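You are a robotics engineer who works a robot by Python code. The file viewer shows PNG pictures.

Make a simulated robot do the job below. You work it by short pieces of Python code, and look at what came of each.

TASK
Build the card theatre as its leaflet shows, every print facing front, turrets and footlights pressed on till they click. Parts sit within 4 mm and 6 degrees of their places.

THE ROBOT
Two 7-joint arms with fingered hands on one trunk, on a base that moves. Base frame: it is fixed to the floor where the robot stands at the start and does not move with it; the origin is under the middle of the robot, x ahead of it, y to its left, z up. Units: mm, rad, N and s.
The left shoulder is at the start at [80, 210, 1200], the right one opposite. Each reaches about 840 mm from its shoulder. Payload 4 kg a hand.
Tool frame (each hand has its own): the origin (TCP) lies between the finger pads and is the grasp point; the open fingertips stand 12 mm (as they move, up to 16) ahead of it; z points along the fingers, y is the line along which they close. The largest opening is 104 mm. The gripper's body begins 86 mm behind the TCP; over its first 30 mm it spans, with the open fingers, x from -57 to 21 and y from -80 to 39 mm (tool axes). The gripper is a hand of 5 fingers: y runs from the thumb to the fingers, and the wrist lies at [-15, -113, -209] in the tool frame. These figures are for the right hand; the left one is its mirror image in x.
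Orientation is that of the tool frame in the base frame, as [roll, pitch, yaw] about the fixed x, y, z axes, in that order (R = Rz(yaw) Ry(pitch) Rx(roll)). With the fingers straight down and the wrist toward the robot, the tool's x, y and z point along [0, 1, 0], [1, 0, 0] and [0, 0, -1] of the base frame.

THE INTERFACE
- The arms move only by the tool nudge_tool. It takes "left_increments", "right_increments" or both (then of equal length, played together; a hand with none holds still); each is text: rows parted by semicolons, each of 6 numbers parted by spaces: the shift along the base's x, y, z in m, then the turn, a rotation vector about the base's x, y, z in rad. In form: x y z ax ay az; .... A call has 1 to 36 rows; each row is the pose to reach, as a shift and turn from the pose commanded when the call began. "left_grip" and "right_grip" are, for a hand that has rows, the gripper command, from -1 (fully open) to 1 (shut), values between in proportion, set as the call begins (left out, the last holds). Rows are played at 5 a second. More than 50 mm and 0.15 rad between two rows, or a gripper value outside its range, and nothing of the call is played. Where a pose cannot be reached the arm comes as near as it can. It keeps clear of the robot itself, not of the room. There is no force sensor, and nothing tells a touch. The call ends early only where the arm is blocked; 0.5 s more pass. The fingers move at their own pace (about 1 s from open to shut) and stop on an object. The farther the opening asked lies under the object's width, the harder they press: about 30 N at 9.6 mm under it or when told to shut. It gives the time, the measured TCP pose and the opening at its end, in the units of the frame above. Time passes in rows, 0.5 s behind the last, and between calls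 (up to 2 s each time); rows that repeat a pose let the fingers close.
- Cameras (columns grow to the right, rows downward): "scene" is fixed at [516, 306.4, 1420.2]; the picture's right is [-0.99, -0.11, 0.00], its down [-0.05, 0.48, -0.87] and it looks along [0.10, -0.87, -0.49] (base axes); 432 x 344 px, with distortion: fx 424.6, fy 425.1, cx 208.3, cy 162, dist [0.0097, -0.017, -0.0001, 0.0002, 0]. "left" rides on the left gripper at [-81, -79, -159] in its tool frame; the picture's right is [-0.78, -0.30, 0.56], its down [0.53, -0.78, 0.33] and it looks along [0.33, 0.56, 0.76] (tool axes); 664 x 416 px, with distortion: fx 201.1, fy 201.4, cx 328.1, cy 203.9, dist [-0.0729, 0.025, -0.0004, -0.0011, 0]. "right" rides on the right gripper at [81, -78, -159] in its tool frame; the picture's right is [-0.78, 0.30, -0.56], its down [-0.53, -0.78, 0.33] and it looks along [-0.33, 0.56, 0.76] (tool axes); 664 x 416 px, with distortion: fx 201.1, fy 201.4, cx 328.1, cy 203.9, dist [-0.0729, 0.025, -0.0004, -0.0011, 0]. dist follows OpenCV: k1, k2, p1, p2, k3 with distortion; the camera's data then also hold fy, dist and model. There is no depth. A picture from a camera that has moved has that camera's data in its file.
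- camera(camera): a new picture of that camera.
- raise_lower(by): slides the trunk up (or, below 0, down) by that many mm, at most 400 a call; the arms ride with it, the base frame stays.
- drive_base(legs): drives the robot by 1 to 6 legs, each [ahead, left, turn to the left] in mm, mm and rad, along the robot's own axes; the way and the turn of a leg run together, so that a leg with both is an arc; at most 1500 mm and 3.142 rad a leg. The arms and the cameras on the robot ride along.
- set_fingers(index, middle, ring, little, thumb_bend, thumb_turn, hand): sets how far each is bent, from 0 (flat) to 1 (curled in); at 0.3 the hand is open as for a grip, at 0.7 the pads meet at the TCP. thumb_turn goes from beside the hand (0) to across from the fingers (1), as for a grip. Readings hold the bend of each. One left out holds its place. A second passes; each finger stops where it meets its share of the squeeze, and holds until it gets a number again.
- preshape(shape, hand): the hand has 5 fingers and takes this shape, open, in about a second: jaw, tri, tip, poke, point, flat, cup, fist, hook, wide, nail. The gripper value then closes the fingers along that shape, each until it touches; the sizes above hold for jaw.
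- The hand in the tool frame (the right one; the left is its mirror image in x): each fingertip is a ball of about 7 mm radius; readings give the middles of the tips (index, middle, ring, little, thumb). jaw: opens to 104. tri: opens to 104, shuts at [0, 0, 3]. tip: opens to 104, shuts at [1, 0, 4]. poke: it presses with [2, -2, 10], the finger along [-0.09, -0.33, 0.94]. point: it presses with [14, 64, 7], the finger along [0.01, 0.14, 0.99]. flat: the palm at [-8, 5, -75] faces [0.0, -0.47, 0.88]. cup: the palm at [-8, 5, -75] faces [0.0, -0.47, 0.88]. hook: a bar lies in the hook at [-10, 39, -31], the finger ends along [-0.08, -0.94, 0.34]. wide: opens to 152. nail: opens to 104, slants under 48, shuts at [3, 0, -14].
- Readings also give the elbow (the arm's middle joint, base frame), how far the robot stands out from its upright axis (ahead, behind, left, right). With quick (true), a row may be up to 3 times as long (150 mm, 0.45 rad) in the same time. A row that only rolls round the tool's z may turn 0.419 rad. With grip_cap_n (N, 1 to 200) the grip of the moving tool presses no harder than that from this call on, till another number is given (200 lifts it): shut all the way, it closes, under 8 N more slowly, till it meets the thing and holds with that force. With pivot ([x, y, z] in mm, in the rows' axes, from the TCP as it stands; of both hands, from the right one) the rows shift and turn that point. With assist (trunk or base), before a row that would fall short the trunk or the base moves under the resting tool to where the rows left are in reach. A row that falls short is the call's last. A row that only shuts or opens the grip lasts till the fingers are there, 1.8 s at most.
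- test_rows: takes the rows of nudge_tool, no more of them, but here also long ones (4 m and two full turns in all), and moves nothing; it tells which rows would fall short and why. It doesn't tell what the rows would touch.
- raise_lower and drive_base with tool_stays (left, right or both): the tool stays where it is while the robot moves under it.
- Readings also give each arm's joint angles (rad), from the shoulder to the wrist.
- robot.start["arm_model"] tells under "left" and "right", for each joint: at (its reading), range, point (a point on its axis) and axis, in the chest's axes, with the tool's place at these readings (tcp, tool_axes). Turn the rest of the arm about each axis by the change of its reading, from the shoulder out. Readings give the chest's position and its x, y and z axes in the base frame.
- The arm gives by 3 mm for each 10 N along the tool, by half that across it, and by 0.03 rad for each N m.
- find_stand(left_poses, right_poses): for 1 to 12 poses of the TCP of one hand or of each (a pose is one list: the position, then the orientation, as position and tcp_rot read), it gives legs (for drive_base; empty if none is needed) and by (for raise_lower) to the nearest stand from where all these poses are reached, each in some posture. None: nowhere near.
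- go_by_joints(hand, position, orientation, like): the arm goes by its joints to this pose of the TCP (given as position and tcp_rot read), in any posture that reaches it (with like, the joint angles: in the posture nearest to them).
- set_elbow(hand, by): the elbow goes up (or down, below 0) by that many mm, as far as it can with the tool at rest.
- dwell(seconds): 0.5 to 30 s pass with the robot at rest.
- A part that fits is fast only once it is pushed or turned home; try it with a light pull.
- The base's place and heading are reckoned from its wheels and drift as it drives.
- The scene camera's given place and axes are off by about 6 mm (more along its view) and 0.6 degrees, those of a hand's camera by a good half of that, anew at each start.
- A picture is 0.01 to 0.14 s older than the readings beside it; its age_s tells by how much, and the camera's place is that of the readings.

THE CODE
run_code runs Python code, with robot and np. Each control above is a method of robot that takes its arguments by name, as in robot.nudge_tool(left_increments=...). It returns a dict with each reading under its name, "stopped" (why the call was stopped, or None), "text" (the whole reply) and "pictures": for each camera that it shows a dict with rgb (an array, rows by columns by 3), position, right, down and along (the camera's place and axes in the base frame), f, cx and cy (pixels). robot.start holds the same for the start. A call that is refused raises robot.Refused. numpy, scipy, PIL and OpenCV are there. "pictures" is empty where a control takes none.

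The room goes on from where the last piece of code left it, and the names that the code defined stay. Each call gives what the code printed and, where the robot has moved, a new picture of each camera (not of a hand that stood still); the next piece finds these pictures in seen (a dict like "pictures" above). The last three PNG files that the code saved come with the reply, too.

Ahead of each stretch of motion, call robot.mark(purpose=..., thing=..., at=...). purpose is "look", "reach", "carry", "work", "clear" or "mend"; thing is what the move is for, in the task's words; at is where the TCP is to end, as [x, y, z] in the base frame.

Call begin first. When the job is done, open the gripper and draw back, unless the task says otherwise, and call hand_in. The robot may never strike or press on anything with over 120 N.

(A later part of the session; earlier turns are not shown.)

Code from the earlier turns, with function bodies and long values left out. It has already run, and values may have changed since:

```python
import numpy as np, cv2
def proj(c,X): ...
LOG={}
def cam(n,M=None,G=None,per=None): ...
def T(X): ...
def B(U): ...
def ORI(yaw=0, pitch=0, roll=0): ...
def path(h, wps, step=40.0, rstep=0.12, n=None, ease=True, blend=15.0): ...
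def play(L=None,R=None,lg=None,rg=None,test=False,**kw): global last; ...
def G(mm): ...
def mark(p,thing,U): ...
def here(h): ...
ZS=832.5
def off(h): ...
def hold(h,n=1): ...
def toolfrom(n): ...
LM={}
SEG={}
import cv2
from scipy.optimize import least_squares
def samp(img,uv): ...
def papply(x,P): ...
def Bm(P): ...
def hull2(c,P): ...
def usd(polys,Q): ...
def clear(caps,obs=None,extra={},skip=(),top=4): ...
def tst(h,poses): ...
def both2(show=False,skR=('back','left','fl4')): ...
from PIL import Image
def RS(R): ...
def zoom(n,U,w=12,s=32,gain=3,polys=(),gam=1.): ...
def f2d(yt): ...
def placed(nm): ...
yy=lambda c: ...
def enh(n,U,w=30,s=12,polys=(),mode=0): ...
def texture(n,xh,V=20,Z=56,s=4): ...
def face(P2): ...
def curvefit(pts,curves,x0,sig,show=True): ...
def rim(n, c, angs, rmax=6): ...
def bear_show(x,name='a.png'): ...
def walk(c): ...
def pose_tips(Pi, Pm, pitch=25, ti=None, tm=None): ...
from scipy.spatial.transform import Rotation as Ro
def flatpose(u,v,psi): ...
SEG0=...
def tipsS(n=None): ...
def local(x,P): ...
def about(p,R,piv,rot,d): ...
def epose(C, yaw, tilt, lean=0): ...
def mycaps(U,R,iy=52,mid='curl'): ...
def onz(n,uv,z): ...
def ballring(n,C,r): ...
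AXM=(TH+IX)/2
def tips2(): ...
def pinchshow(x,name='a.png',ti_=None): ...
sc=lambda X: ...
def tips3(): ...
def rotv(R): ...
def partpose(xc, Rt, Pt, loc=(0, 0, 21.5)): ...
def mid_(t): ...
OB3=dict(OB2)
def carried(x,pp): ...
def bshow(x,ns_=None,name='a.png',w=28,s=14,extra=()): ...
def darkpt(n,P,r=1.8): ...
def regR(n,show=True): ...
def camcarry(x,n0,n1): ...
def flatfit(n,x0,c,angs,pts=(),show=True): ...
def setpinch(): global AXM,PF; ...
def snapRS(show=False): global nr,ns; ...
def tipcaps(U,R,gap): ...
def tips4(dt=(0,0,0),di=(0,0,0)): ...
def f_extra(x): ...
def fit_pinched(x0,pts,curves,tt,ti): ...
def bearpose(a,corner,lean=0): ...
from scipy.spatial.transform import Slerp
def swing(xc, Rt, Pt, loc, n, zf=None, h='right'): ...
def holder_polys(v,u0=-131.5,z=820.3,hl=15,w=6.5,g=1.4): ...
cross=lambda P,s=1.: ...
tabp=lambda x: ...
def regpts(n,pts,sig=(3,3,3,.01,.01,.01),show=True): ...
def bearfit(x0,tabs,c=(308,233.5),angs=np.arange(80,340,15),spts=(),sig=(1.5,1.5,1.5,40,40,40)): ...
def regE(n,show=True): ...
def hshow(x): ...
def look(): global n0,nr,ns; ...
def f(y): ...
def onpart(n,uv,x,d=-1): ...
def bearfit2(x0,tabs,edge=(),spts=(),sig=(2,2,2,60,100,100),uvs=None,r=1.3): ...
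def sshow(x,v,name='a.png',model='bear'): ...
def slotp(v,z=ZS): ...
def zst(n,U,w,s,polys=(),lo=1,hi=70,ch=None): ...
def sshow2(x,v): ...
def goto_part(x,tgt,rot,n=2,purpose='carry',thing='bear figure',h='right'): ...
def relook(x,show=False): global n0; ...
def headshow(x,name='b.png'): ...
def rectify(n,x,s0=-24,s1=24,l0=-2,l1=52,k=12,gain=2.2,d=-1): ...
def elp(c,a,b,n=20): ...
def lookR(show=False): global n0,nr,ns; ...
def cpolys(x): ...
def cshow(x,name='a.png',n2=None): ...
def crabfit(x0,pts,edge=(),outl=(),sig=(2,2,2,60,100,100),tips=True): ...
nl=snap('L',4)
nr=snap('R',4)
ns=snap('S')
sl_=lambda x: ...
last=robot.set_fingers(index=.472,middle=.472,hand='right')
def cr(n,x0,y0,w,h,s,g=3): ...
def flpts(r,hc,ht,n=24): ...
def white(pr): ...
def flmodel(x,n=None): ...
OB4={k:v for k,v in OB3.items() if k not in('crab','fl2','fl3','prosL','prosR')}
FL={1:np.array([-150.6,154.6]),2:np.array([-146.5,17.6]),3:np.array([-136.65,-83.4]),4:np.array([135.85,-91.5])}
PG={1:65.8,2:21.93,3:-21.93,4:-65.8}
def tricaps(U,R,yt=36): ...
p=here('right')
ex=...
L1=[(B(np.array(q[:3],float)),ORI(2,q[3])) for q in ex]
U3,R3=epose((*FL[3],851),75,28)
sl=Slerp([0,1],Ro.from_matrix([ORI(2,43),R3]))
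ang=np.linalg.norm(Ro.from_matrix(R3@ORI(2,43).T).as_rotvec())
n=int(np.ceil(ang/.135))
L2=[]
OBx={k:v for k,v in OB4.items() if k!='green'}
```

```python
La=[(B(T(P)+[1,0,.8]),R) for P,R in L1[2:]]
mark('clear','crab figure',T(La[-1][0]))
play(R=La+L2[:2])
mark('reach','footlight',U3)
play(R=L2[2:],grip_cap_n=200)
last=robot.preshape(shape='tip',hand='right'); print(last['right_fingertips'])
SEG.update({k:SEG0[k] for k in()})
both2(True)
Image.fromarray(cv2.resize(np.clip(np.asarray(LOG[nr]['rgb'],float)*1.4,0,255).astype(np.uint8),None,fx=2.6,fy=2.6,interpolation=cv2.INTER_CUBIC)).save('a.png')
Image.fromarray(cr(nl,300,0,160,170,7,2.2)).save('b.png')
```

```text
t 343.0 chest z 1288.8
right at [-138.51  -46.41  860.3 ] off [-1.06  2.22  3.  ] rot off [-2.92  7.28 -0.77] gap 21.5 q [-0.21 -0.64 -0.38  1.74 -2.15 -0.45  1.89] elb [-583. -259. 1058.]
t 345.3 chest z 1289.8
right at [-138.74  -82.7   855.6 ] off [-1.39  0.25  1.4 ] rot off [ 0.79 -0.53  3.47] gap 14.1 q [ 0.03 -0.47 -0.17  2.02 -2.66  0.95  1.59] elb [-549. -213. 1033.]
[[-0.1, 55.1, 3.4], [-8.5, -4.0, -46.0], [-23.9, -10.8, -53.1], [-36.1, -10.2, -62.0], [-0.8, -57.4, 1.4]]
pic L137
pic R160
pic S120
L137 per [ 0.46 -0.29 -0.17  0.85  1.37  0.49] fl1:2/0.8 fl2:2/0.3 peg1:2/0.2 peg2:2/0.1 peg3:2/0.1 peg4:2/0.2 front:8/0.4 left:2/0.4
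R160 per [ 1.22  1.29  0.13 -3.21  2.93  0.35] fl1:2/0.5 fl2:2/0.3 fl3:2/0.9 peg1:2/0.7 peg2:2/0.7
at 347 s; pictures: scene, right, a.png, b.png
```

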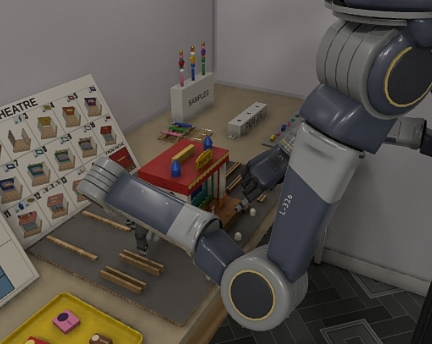

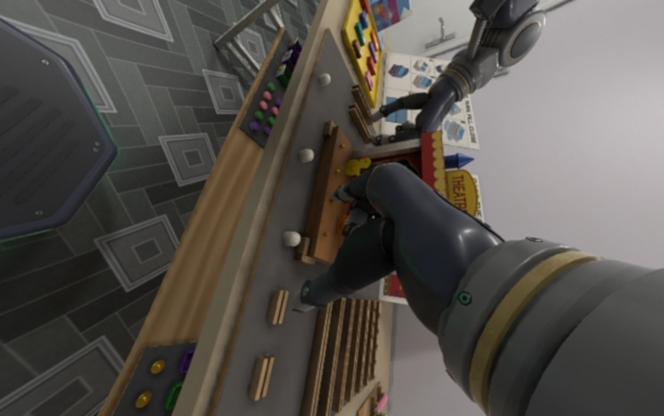

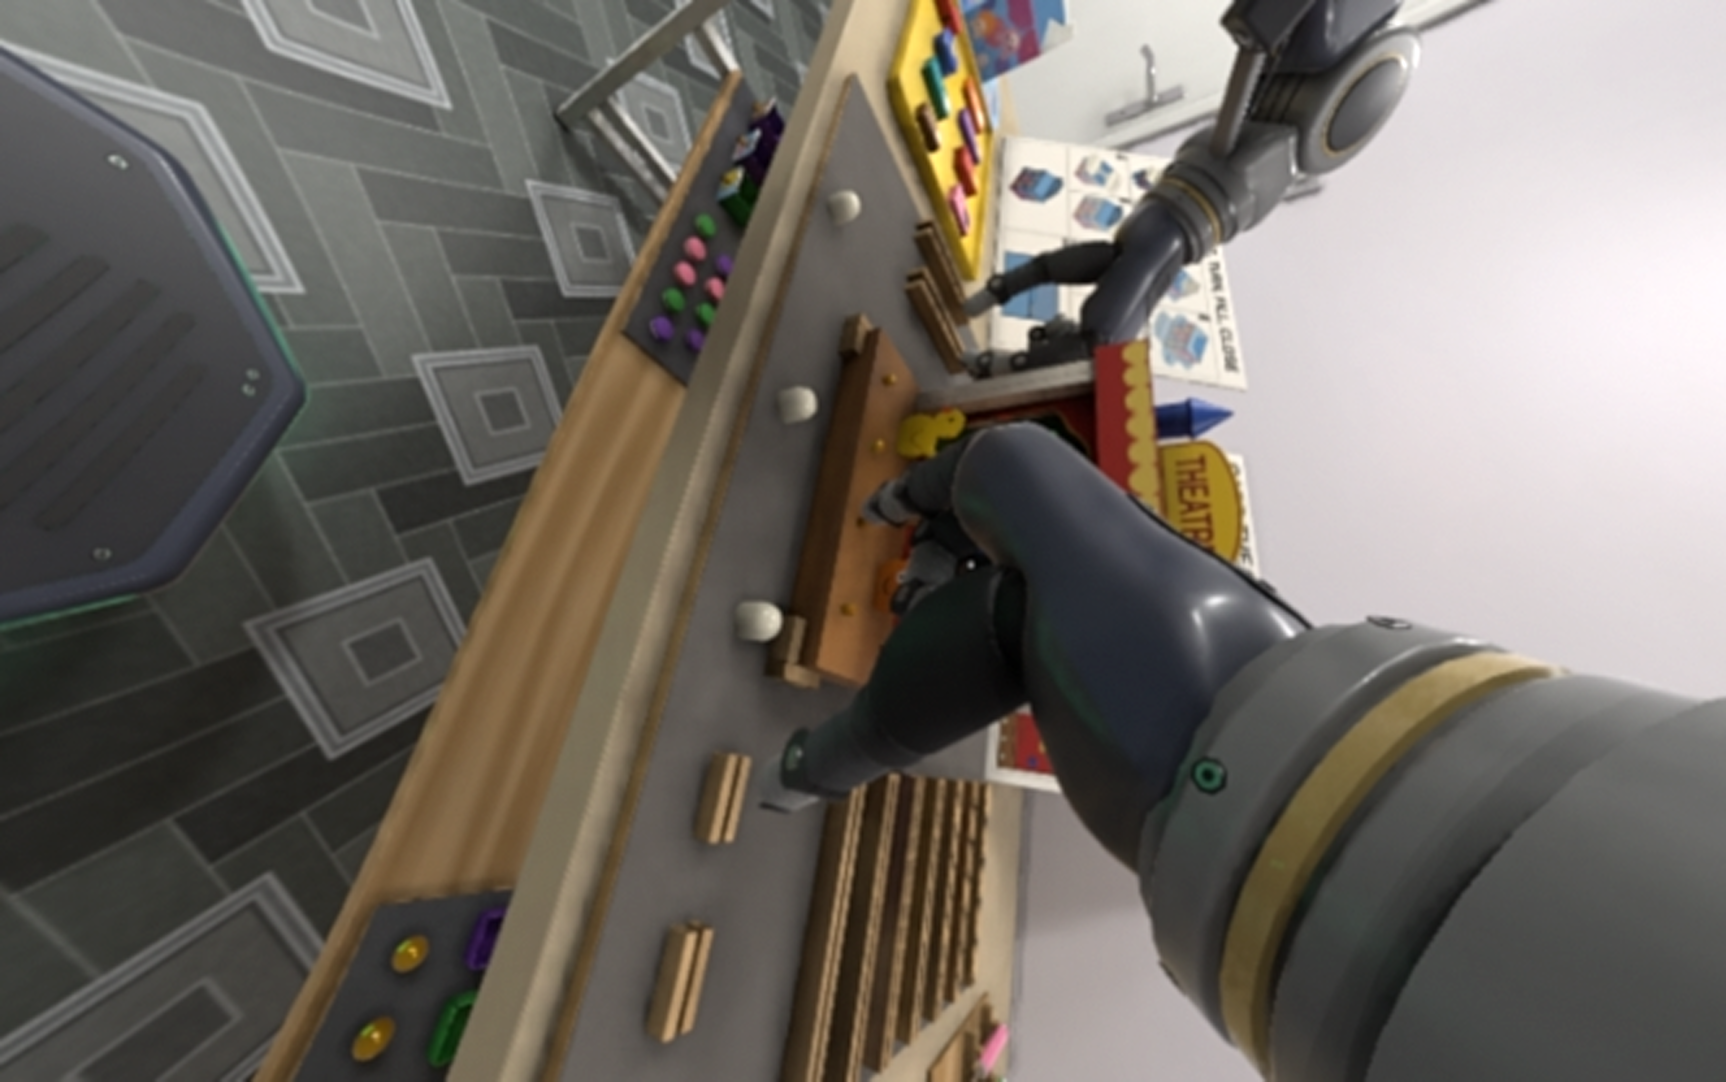

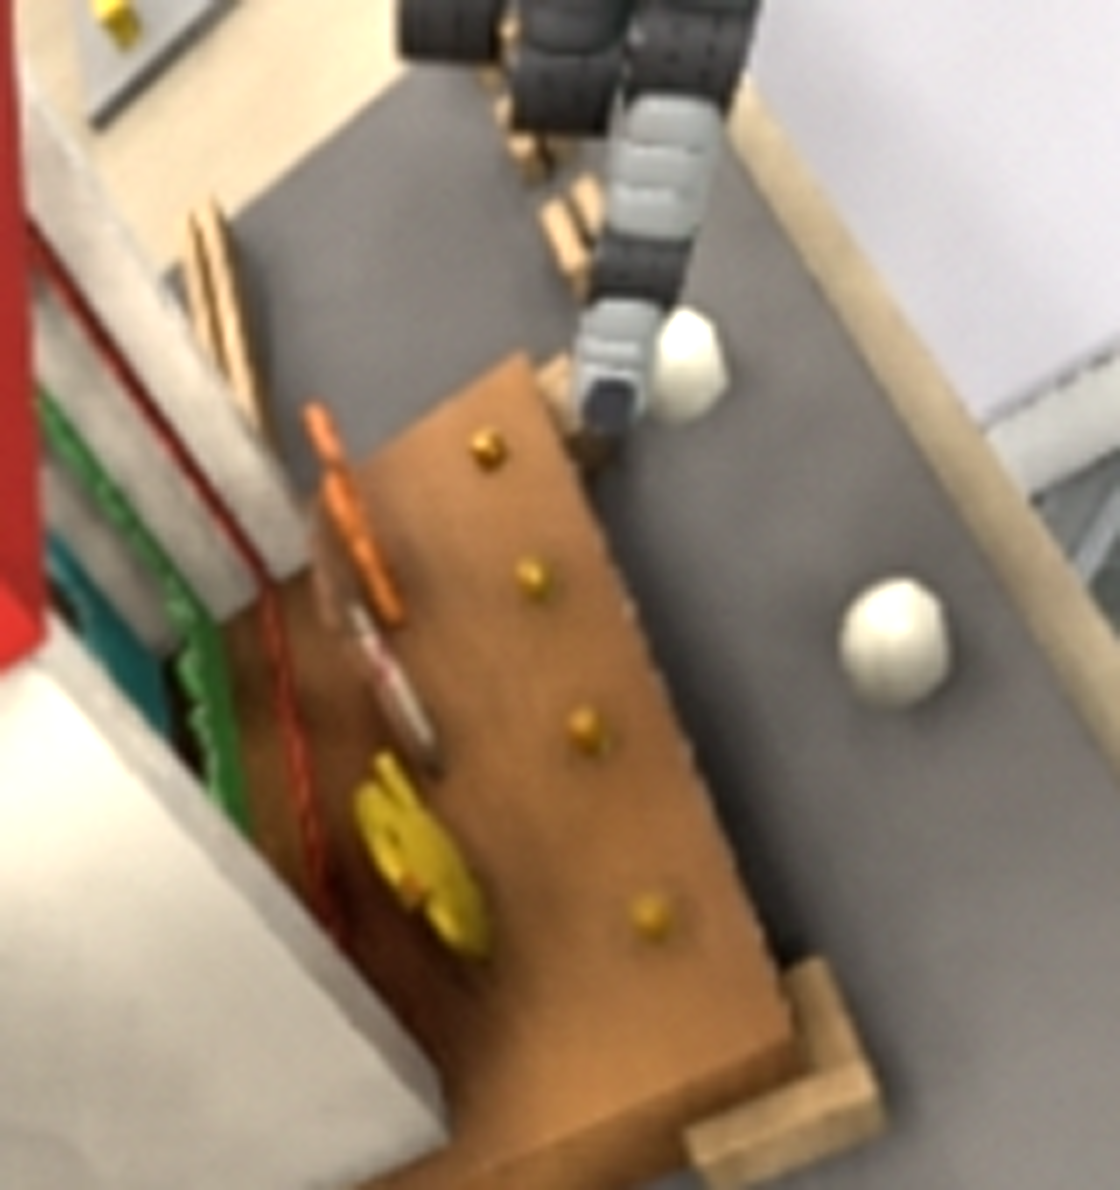

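```python
print([j['range'] for j in robot.start['arm_model']['right']['joints']] if 'joints' in robot.start['arm_model']['right'] else robot.start['arm_model']['right'])
TO=np.array([1.5,2,-.8])
def pinchC(n=None):
    pT,RT=toolfrom(n or nr); return T(pT+RT@(AXM+TO))
C=pinchC(); print(C,here('right'),T(toolfrom(nr)[0]))
tg=here('right')+np.array([*FL[3],821.9])-C; print(tg)
mark('reach','footlight',tg)
p=here('right')
play(R=[(B(p+(tg-p)*np.array([a,a,b])),R3) for a,b in[(.3,.05),(.6,.15),(.9,.35),(1,.6),(1,.85),(1,1)]],rg=G(28))
print(last['right_fingertips'])
for k in('fl3',): LMo={k:LM.pop(k)}
both2(True); print(pinchC())
def flring(x):
    P=flpts(7.6,9,16); return papply(x,P)
def outline(n,P):
    # 3D points on the silhouette, for drawing
    q=proj(cam(n),Bm(P)); h=cv2.convexHull(q.astype(np.float32),returnPoints=False).ravel(); return P[np.r_[h,h[:1]]]
def fshow(x,extra=(),name='a.png',w=(24,16,10),g=(1.7,1.7,1.5)):
    U=papply(x,(0,0,6)); tp=tipsS()+0; pT,RT=toolfrom(nr); d=RS(RT)@TO
    rowsI=[]
    for dr_ in(0,1):
        rowsI.append(np.hstack([zoom(n,U,w=w_,s=600//(2*w_)+1,gain=g_,polys=([outline(n,flring(x)),ballring(n,tp[0]+d,7),ballring(n,tp[4]+d,7.5)]+[outline(n,E) for E in extra]) if dr_ else ())[:600,:600] for n,w_,g_ in zip((nr,nl,ns),w,g)]))
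    Image.fromarray(np.vstack(rowsI)).save(name)
xf=np.array([*FL[3],811.7,0,0,0.]); fshow(xf)
```

```text
{'at': [1.45892, 1.18717, -0.47072, 1.76208, 1.24913, -2.01271, -0.1124], 'range': [[-1.8675, 1.8675], [-1.15192, 2.16421], [-2.56563, 2.56563], [0.03491, 2.56563], [-2.86234, 2.86234], [-2.00713, 2.00713], [-3.00197, 3.00197]], 'point': [[77.8, -207.4, 70.7], [77.9, -207.5, 0.7], [87.3, -290.6, -32.8], [99.4, -478.6, -127.6], [139.5, -469.0, -38.6], [232.9, -489.1, 141.7], [275.1, -489.3, 85.9]], 'axis': [[0.0018, -0.002, -1.0], [-0.9937, -0.1116, -0.0015], [0.1042, -0.9223, -0.3722], [-0.8675, -0.2673, 0.4196], [0.4578, -0.0988, 0.8835], [-0.0894, -0.9939, -0.0648], [0.6037, -0.0024, -0.7972]], 'slides': [False, False, False, False, False, False, False], 'tcp': [346.8, -474.7, -67.3], 'tool_axes': [[0.0, 1.0, -0.003], [1.0, 0.0, 0.0024], [0.0024, -0.003, -1.0]]}
[-137.64  -81.16  853.84] [-137.35  -82.94  854.2 ] [-137.21  -83.08  857.01]
[-136.37  -85.18  822.27]
t 348.7 chest z 1289.8
right at [-136.68  -82.65  824.4 ] off [-0.32  2.53  2.13] rot off [3.01 0.94 0.4 ] gap 25.1 q [ 0.03 -0.47 -0.15  1.92 -2.61  0.86  1.52] elb [-547. -208. 1031.]
[[1.5, 16.2, 3.0], [-9.3, -4.0, -47.6], [-25.7, -7.1, -56.2], [-36.2, -7.3, -63.6], [-0.5, -18.2, 2.0]]
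pic L138
pic R161
pic S121
L138 per [ 0.53 -0.22 -0.16  0.91  1.54  0.72] fl1:2/0.9 fl2:2/0.2 peg1:2/0.1 peg2:2/0.1 peg3:2/0.1 peg4:2/0.2 front:8/0.4 left:2/0.5
R161 per [ 1.06  1.16  0.24 -3.16  2.41  0.79] fl1:2/1.5 fl2:2/0.5 peg1:2/0.2 front:3/0.4
[-135.55  -82.04  822.35]
at 349 s; pictures: scene, right, a.png
```

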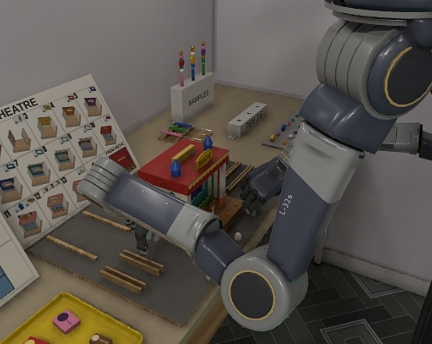

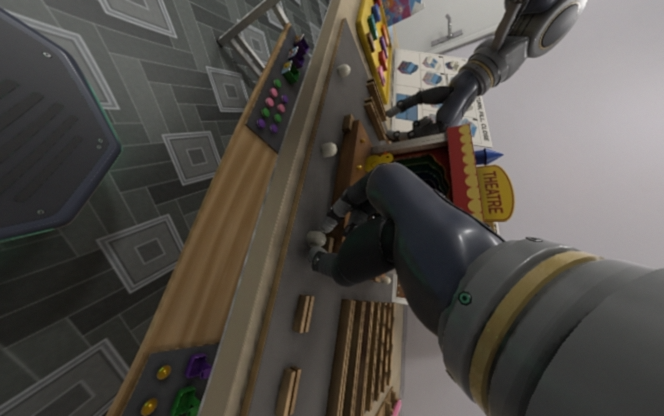

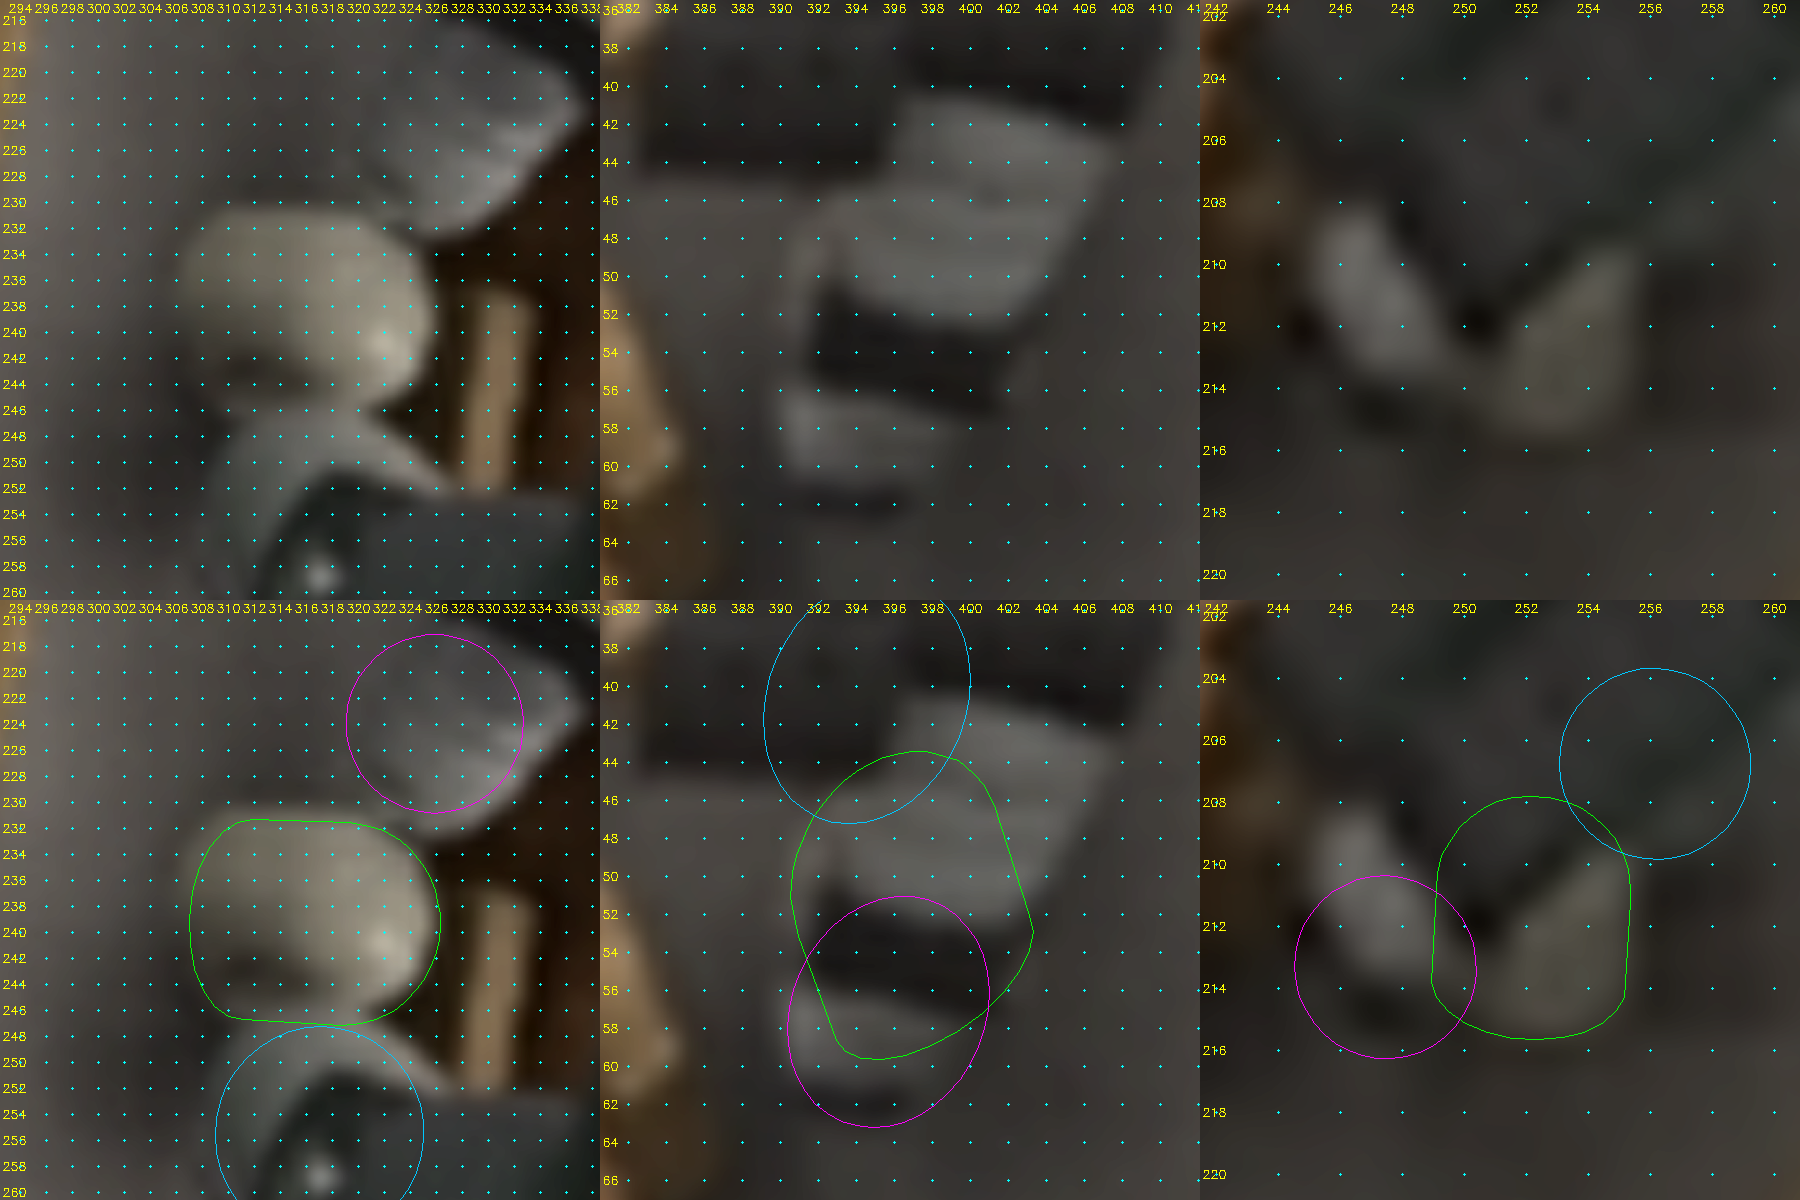

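```python
p=here('right')
play(R=[(B(p+np.array([-1.3,-.3,-1.5])),R3)])
play(R=hold('right'),rg=1,grip_cap_n=20)
print(last['right_fingertips'],last['right_finger_gap'])
both2(True); print(pinchC()); fshow(xf,g=(2.4,2.6,2))
```

```text
t 349.4 chest z 1289.8
right at [-138.78  -83.59  823.2 ] off [-1.11  1.89  2.43] rot off [3.01 0.94 0.4 ] gap 27.5 q [ 0.02 -0.47 -0.15  1.92 -2.6   0.86  1.52] elb [-550. -209. 1032.]
t 350.9 chest z 1289.8
right at [-138.64  -83.42  823.  ] off [-0.97  2.06  2.23] rot off [ 2.23 -1.95  1.41] gap 9.0 q [ 0.02 -0.47 -0.15  1.92 -2.6   0.86  1.52] elb [-550. -209. 1032.]
[[1.3, 8.6, 3.5], [-9.8, -4.0, -52.2], [-25.6, -7.0, -59.8], [-36.2, -6.8, -65.7], [-2.0, -13.1, 1.6]] 9.0
pic L139
pic R162
pic S122
L139 per [ 0.56 -0.18 -0.16  0.8   1.59  0.78] fl1:2/0.9 fl2:2/0.3 peg1:2/0.2 peg2:2/0.2 peg3:2/0.1 peg4:2/0.1 front:8/0.4 left:2/0.5
R162 per [ 1.73  0.96  0.08 -2.55  4.08  1.23] fl1:2/1.6 fl2:2/0.2 peg1:2/0.2 front:3/0.6
[-137.26  -82.39  821.88]
at 351 s; pictures: scene, right, a.png
```

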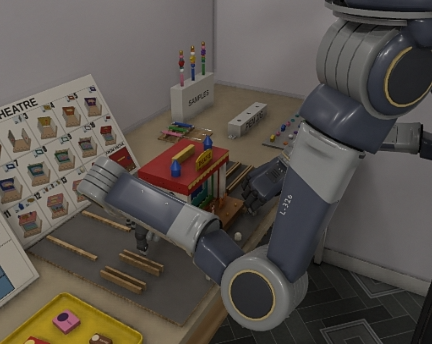

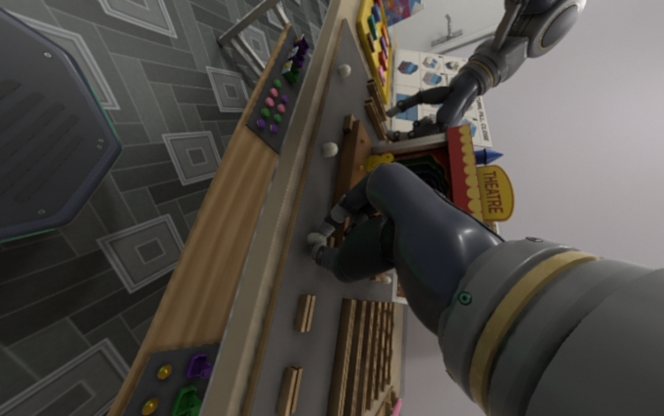

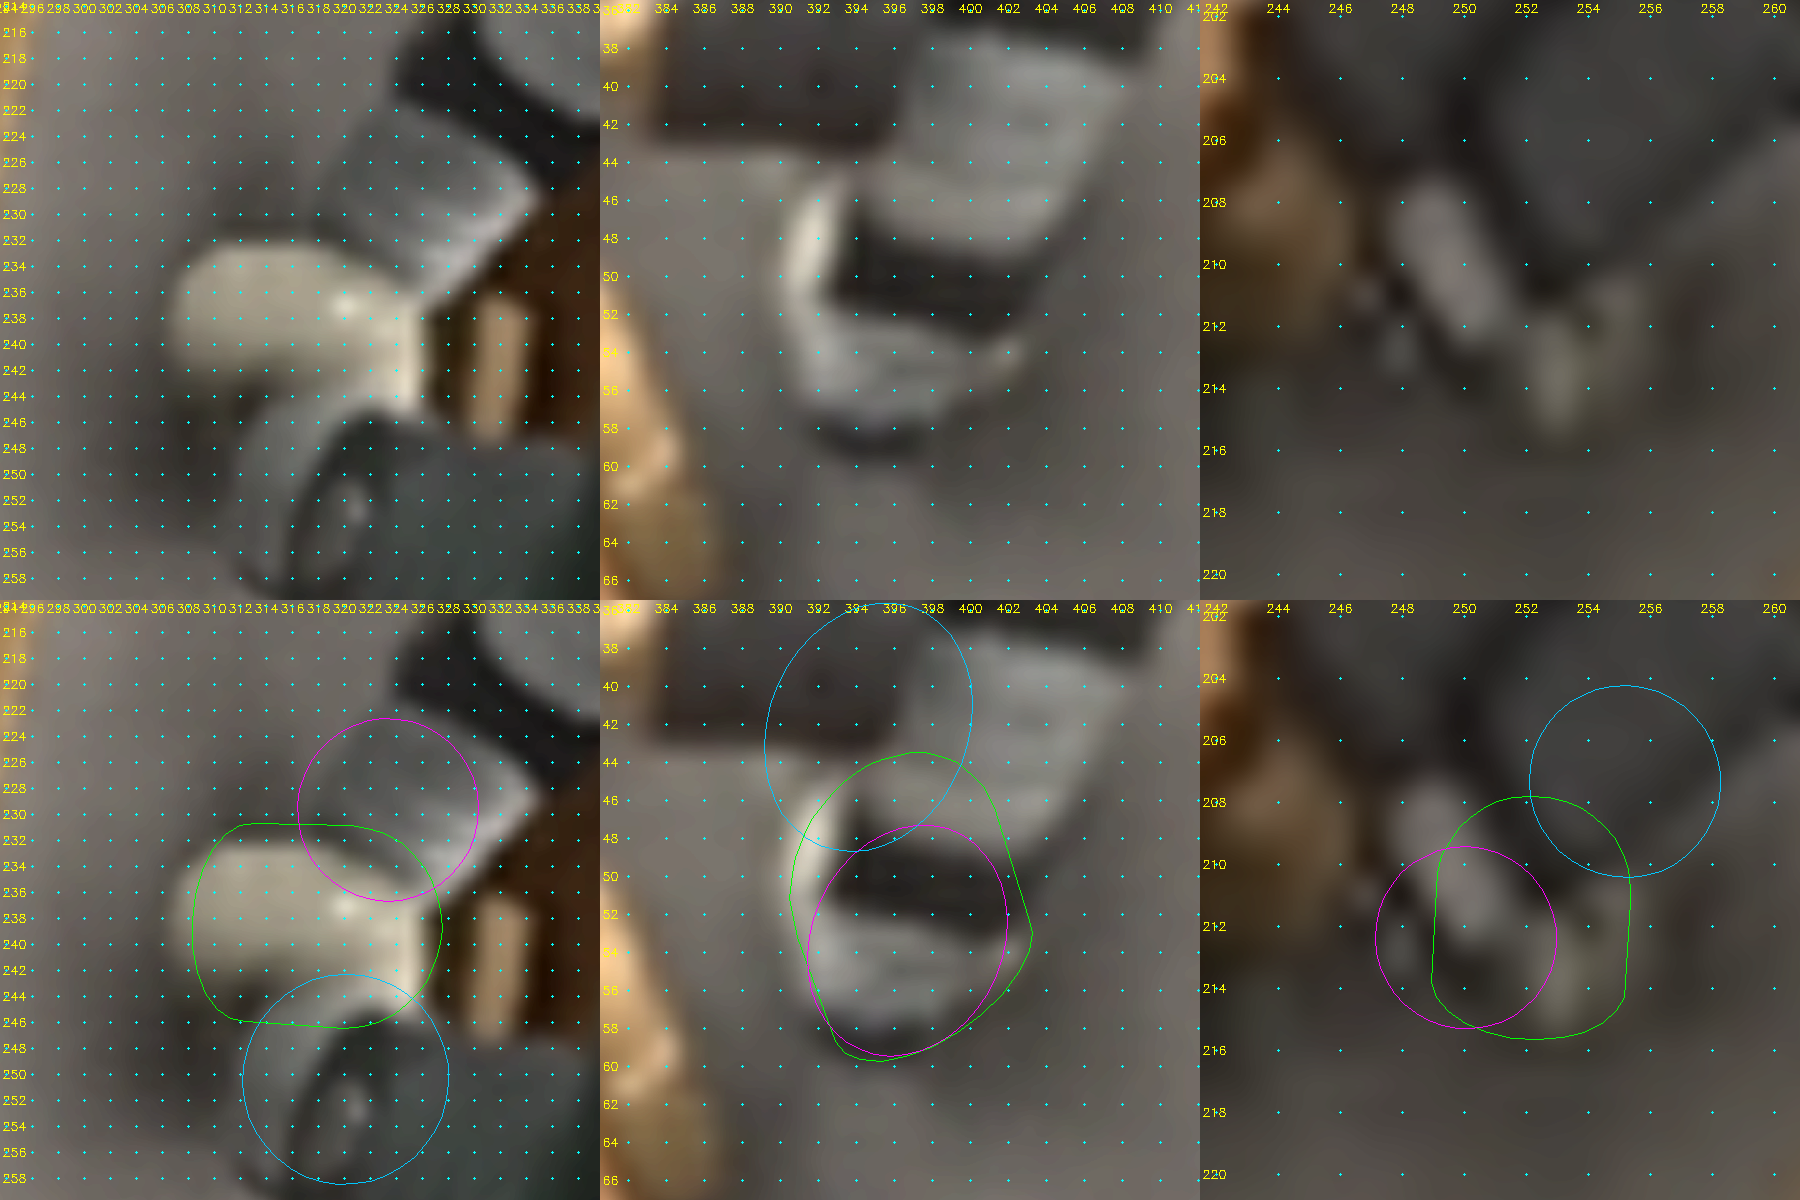

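```python
xf=np.array([-136.3,-85.3,811.7,0,0,0.])
p=here('right'); d=np.array([-98.6,PG[3],842.5])-xf[:3]+off('right')-np.array([-1.3,1.8,1.8]); print(d)
tg=p+d
mark('carry','footlight',tg)
L=[(B(p+[0,0,6]),R3)]+path('right',[(p+[1,3,30],R3),(tg+[-10,-10,6],R3),(tg,R3)],step=20,blend=12)[0:]
L=[L[0]]+[q for q in L[1:] if T(q[0])[2]>p[2]+8]
print([T(q[0]).round(0).tolist() for q in L])
play(R=L)
print(last['right_fingertips'],last['right_finger_gap'])
LMo['peg3']=LM.pop('peg3')
n0=nr; both2(True); xf2=camcarry(xf,n0,nr); print(xf2,pinchC())
def pegpts(v): 
    P=flpts(2.7,3,5.5,16); return P+np.array([-98.6,v,ZS])
fshow(xf2,extra=[pegpts(PG[3])],g=(2.4,2.6,2))
```

```text
[38.03 63.63 31.23]
[[-138.0, -85.0, 827.0], [-137.0, -85.0, 830.0], [-137.0, -83.0, 849.0], [-129.0, -68.0, 853.0], [-120.0, -52.0, 855.0], [-112.0, -36.0, 857.0], [-104.0, -26.0, 855.0], [-100.0, -22.0, 852.0]]
t 353.2 chest z 1290.6
right at [-99.97 -19.96 853.7 ] off [-0.33  1.88  1.7 ] rot off [10.95 -0.15  5.62] gap 11.2 q [ 0.17 -0.29 -0.5   1.88 -2.85  0.92  1.83] elb [-498. -203. 1008.]
[[1.7, 10.6, 3.6], [-8.1, -1.9, -58.9], [-25.0, -4.7, -66.3], [-37.4, -5.0, -71.7], [1.8, -13.3, 2.6]] 11.2
pic L140
pic R163
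pic S123
L140 per [ 0.47 -0.09 -0.16  0.02  1.13 -0.48] fl1:2/0.9 fl2:2/0.3 peg1:2/0.3 peg2:2/0.2 front:7/0.3 left:3/0.5
R163 per [ 1.17  2.29  0.62 -3.85  2.32 -0.22] fl1:2/1.5 fl2:2/0.9 peg1:2/0.1 peg2:2/0.4 peg4:2/0.5 front:8/0.4 right:4/0.2
[-96.01 -21.32 840.82   6.9    1.96   5.99] [-97.97 -20.32 851.51]
at 353 s; pictures: scene, right, a.png
```

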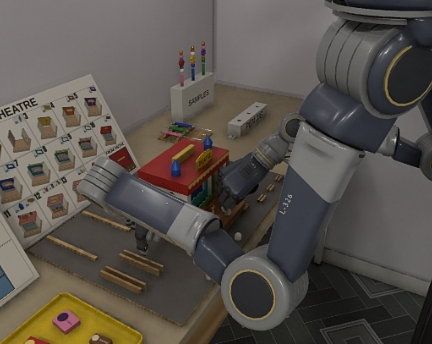

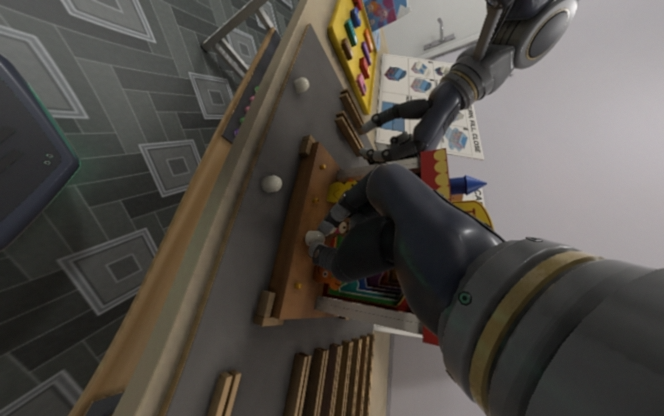

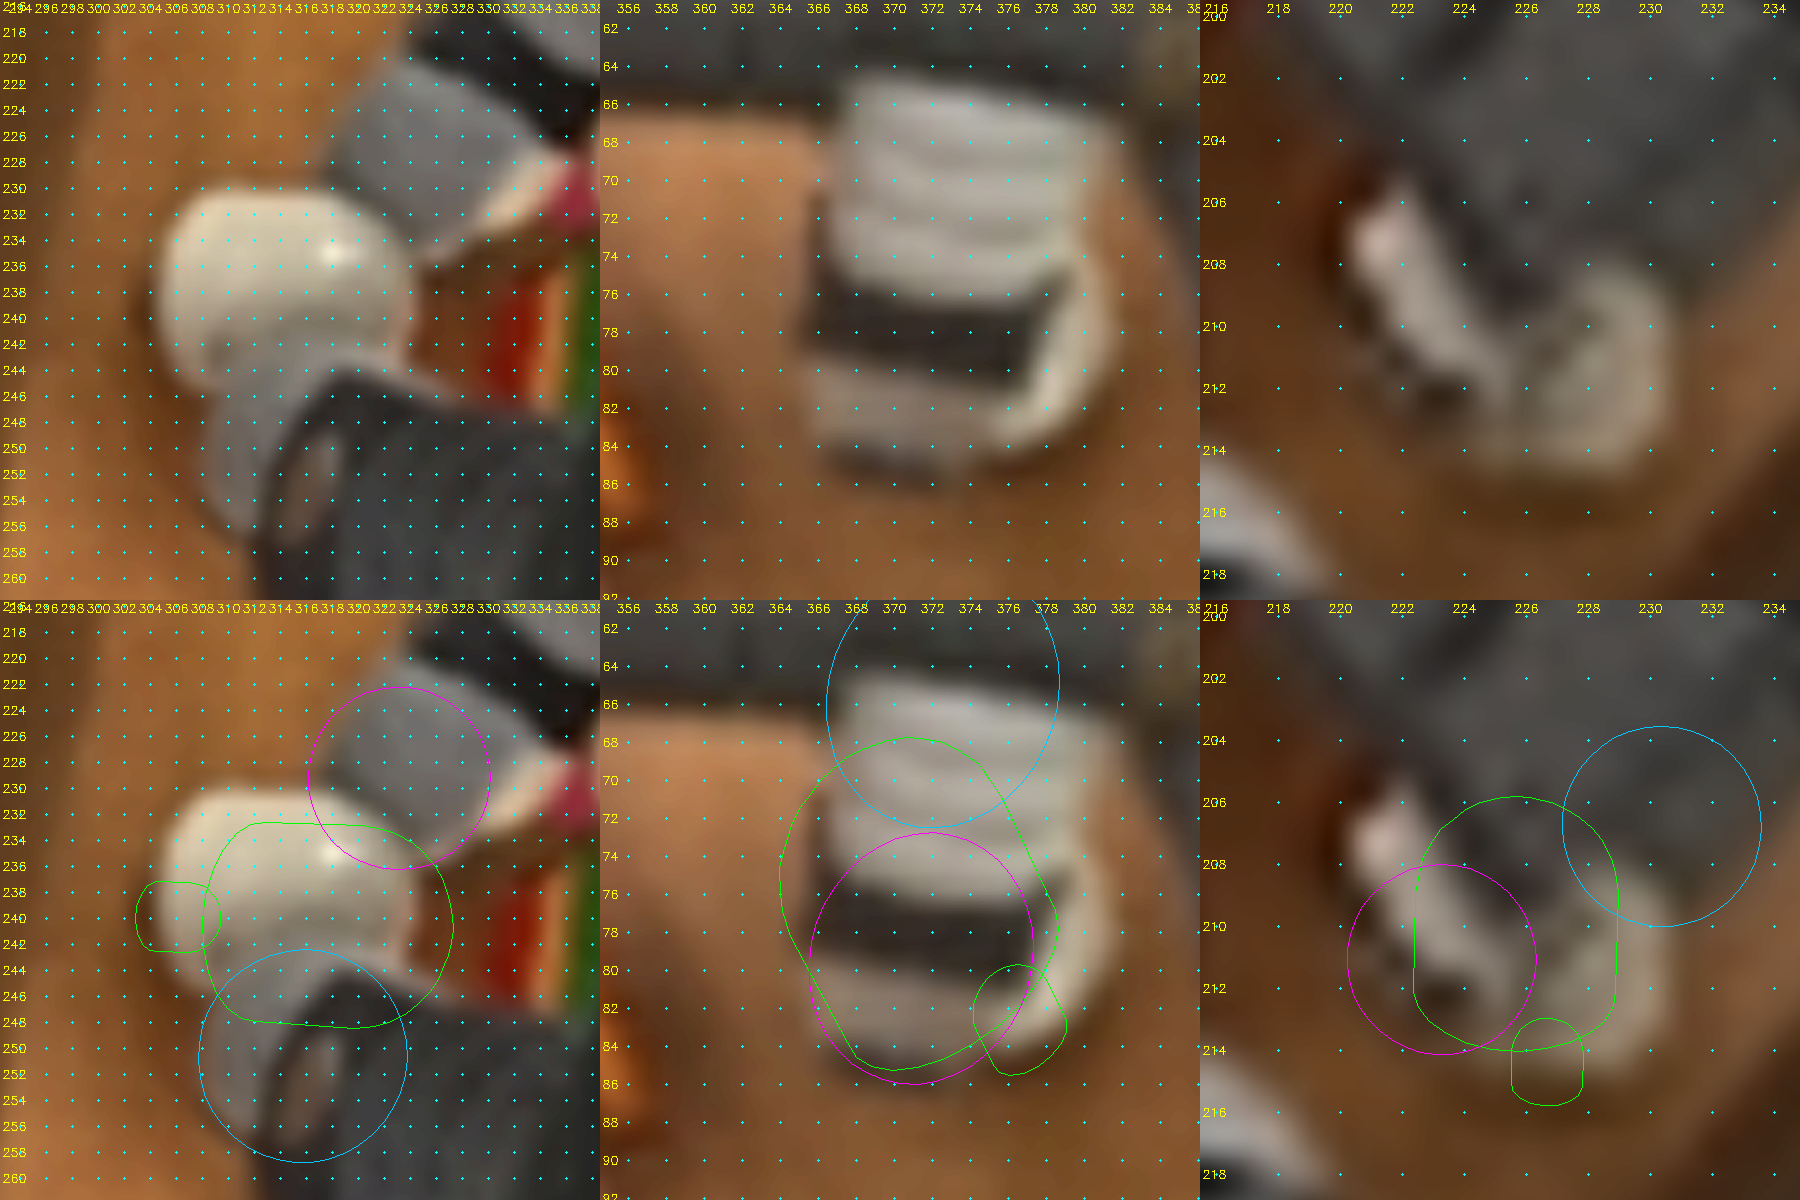

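```python
FP=flpts(7.6,9,16,32)
def edgeat(n,p0,p1,k=None):
    # half-way brightness crossing between an inside and an outside pixel
    s=np.linspace(0,1,41)[:,None]; q=np.array(p0,float)*(1-s)+np.array(p1,float)*s; pr=samp(LOG[n]['rgb'],q); ax=pr[0]-pr[-1]; g=(pr-pr[-1])@ax/(ax@ax)
    i=[m for m in range(40) if g[m]>=.5>g[m+1]][-1]; return q[i]+(q[i+1]-q[i])*(g[i]-.5)/(g[i]-g[i+1])
def flobs(n,x,angs,rin=1.6,rout=2.2):
    c=cam(n); H=hull2(c,papply(x,FP)); c0=proj(c,B(papply(x,(0,0,7)))); out=[]
    for a in np.radians(angs):
        e=np.array([np.cos(a),np.sin(a)]); t=np.arange(0,25,.1); d=usd([H],c0+t[:,None]*e); P=c0+t[np.argmax(d>0)]*e
        try: out.append(edgeat(n,P-rin*e,P+rout*e))
        except Exception: pass
    return np.array(out)
def flfit(x0,angs,sig=(3,3,3,60,60,.01),it=3,show=True,sd={}):
    x0=np.array(x0,float); x=x0.copy(); sig=np.array(sig,float)
    for k in range(it):
        ob={n:flobs(n,x,a,*((2.5,3) if k==0 else (1.5,2))) for n,a in angs.items()}
        f=lambda y:np.concatenate([usd([hull2(cam(n),papply(y,FP))],ob[n])/sd.get(n[0],.3) for n in ob]+[(y-x0)/sig])
        s=least_squares(f,x,x_scale=np.maximum(sig,1e-3),loss='soft_l1'); x=s.x
    if show: print('fl',x.round(1),'sd',np.sqrt(np.diag(np.linalg.inv(s.jac.T@s.jac)))[:5].round(1),{n:usd([hull2(cam(n),papply(x,FP))],ob[n]).round(1).tolist() for n in ob})
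    return x
x1=xf2.copy(); x1[:3]=[-100,-19.8,840]
AR=list(range(140,295,12))+[-10,5,15]
xf2=flfit(x1,{nr:AR,nl:[-15,0,12,24,36,48,60],ns:[-15,0,15,30,50,70,90]},sd={'S':.6})
fshow(xf2,extra=[pegpts(PG[3])],g=(2.4,2.6,2)); print(local(xf2,tipsS()[[0,4]]+RS(toolfrom(nr)[1])@TO).round(1))
```

```text
fl [-99.6 -20.  839.5  31.3 -17.3   6. ] sd [ 0.3  0.2  0.2 35.3 48.4] {'R163': [0.3, 0.2, 0.1, 0.2, 0.0, 0.1, 0.2, 0.2, 0.1, 0.1, 0.1, 0.1, 0.1, 0.1, 0.2, 0.4], 'L140': [-0.1, 0.0, -0.4, -0.3, -0.3, -0.1, 0.2], 'S123': [0.4, 0.4, 0.5, 0.5, -0.2, -0.5, -0.7]}
[[  4.   10.8  11.1]
 [ -2.6 -12.2  12.2]]
at 353 s; pictures: a.png
```

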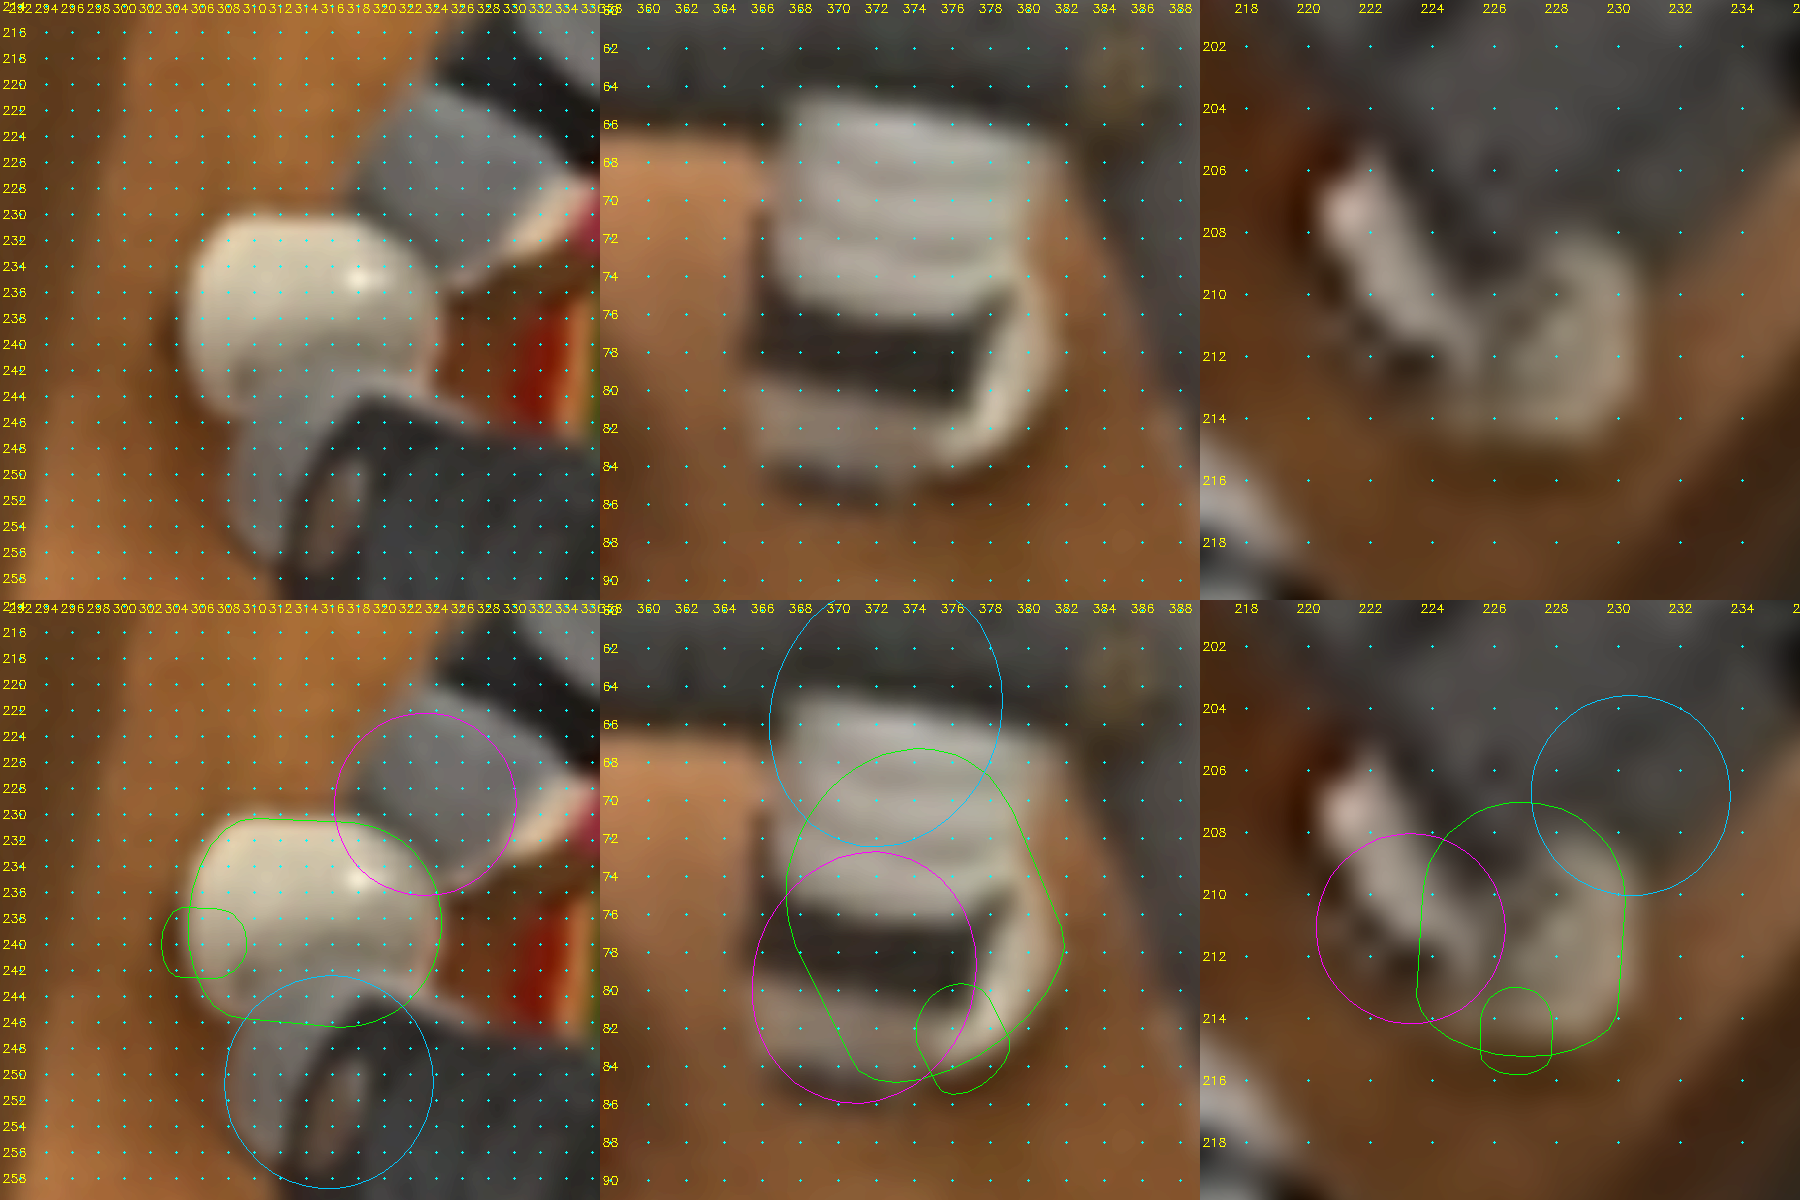

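```python
def pegshow(ks,pics,name='a.png'):
    Image.fromarray(np.vstack([np.hstack([zst(n,(-98.6,PG[k],835.5),7,30,[outline(n,pegpts(PG[k]))],lo=0,hi=99.5) for k in ks]) for n in pics])).save(name)
pegshow([1,2,4],[nr,nl,'R160','L137'])
```

```text
at 353 s; pictures: a.png
```

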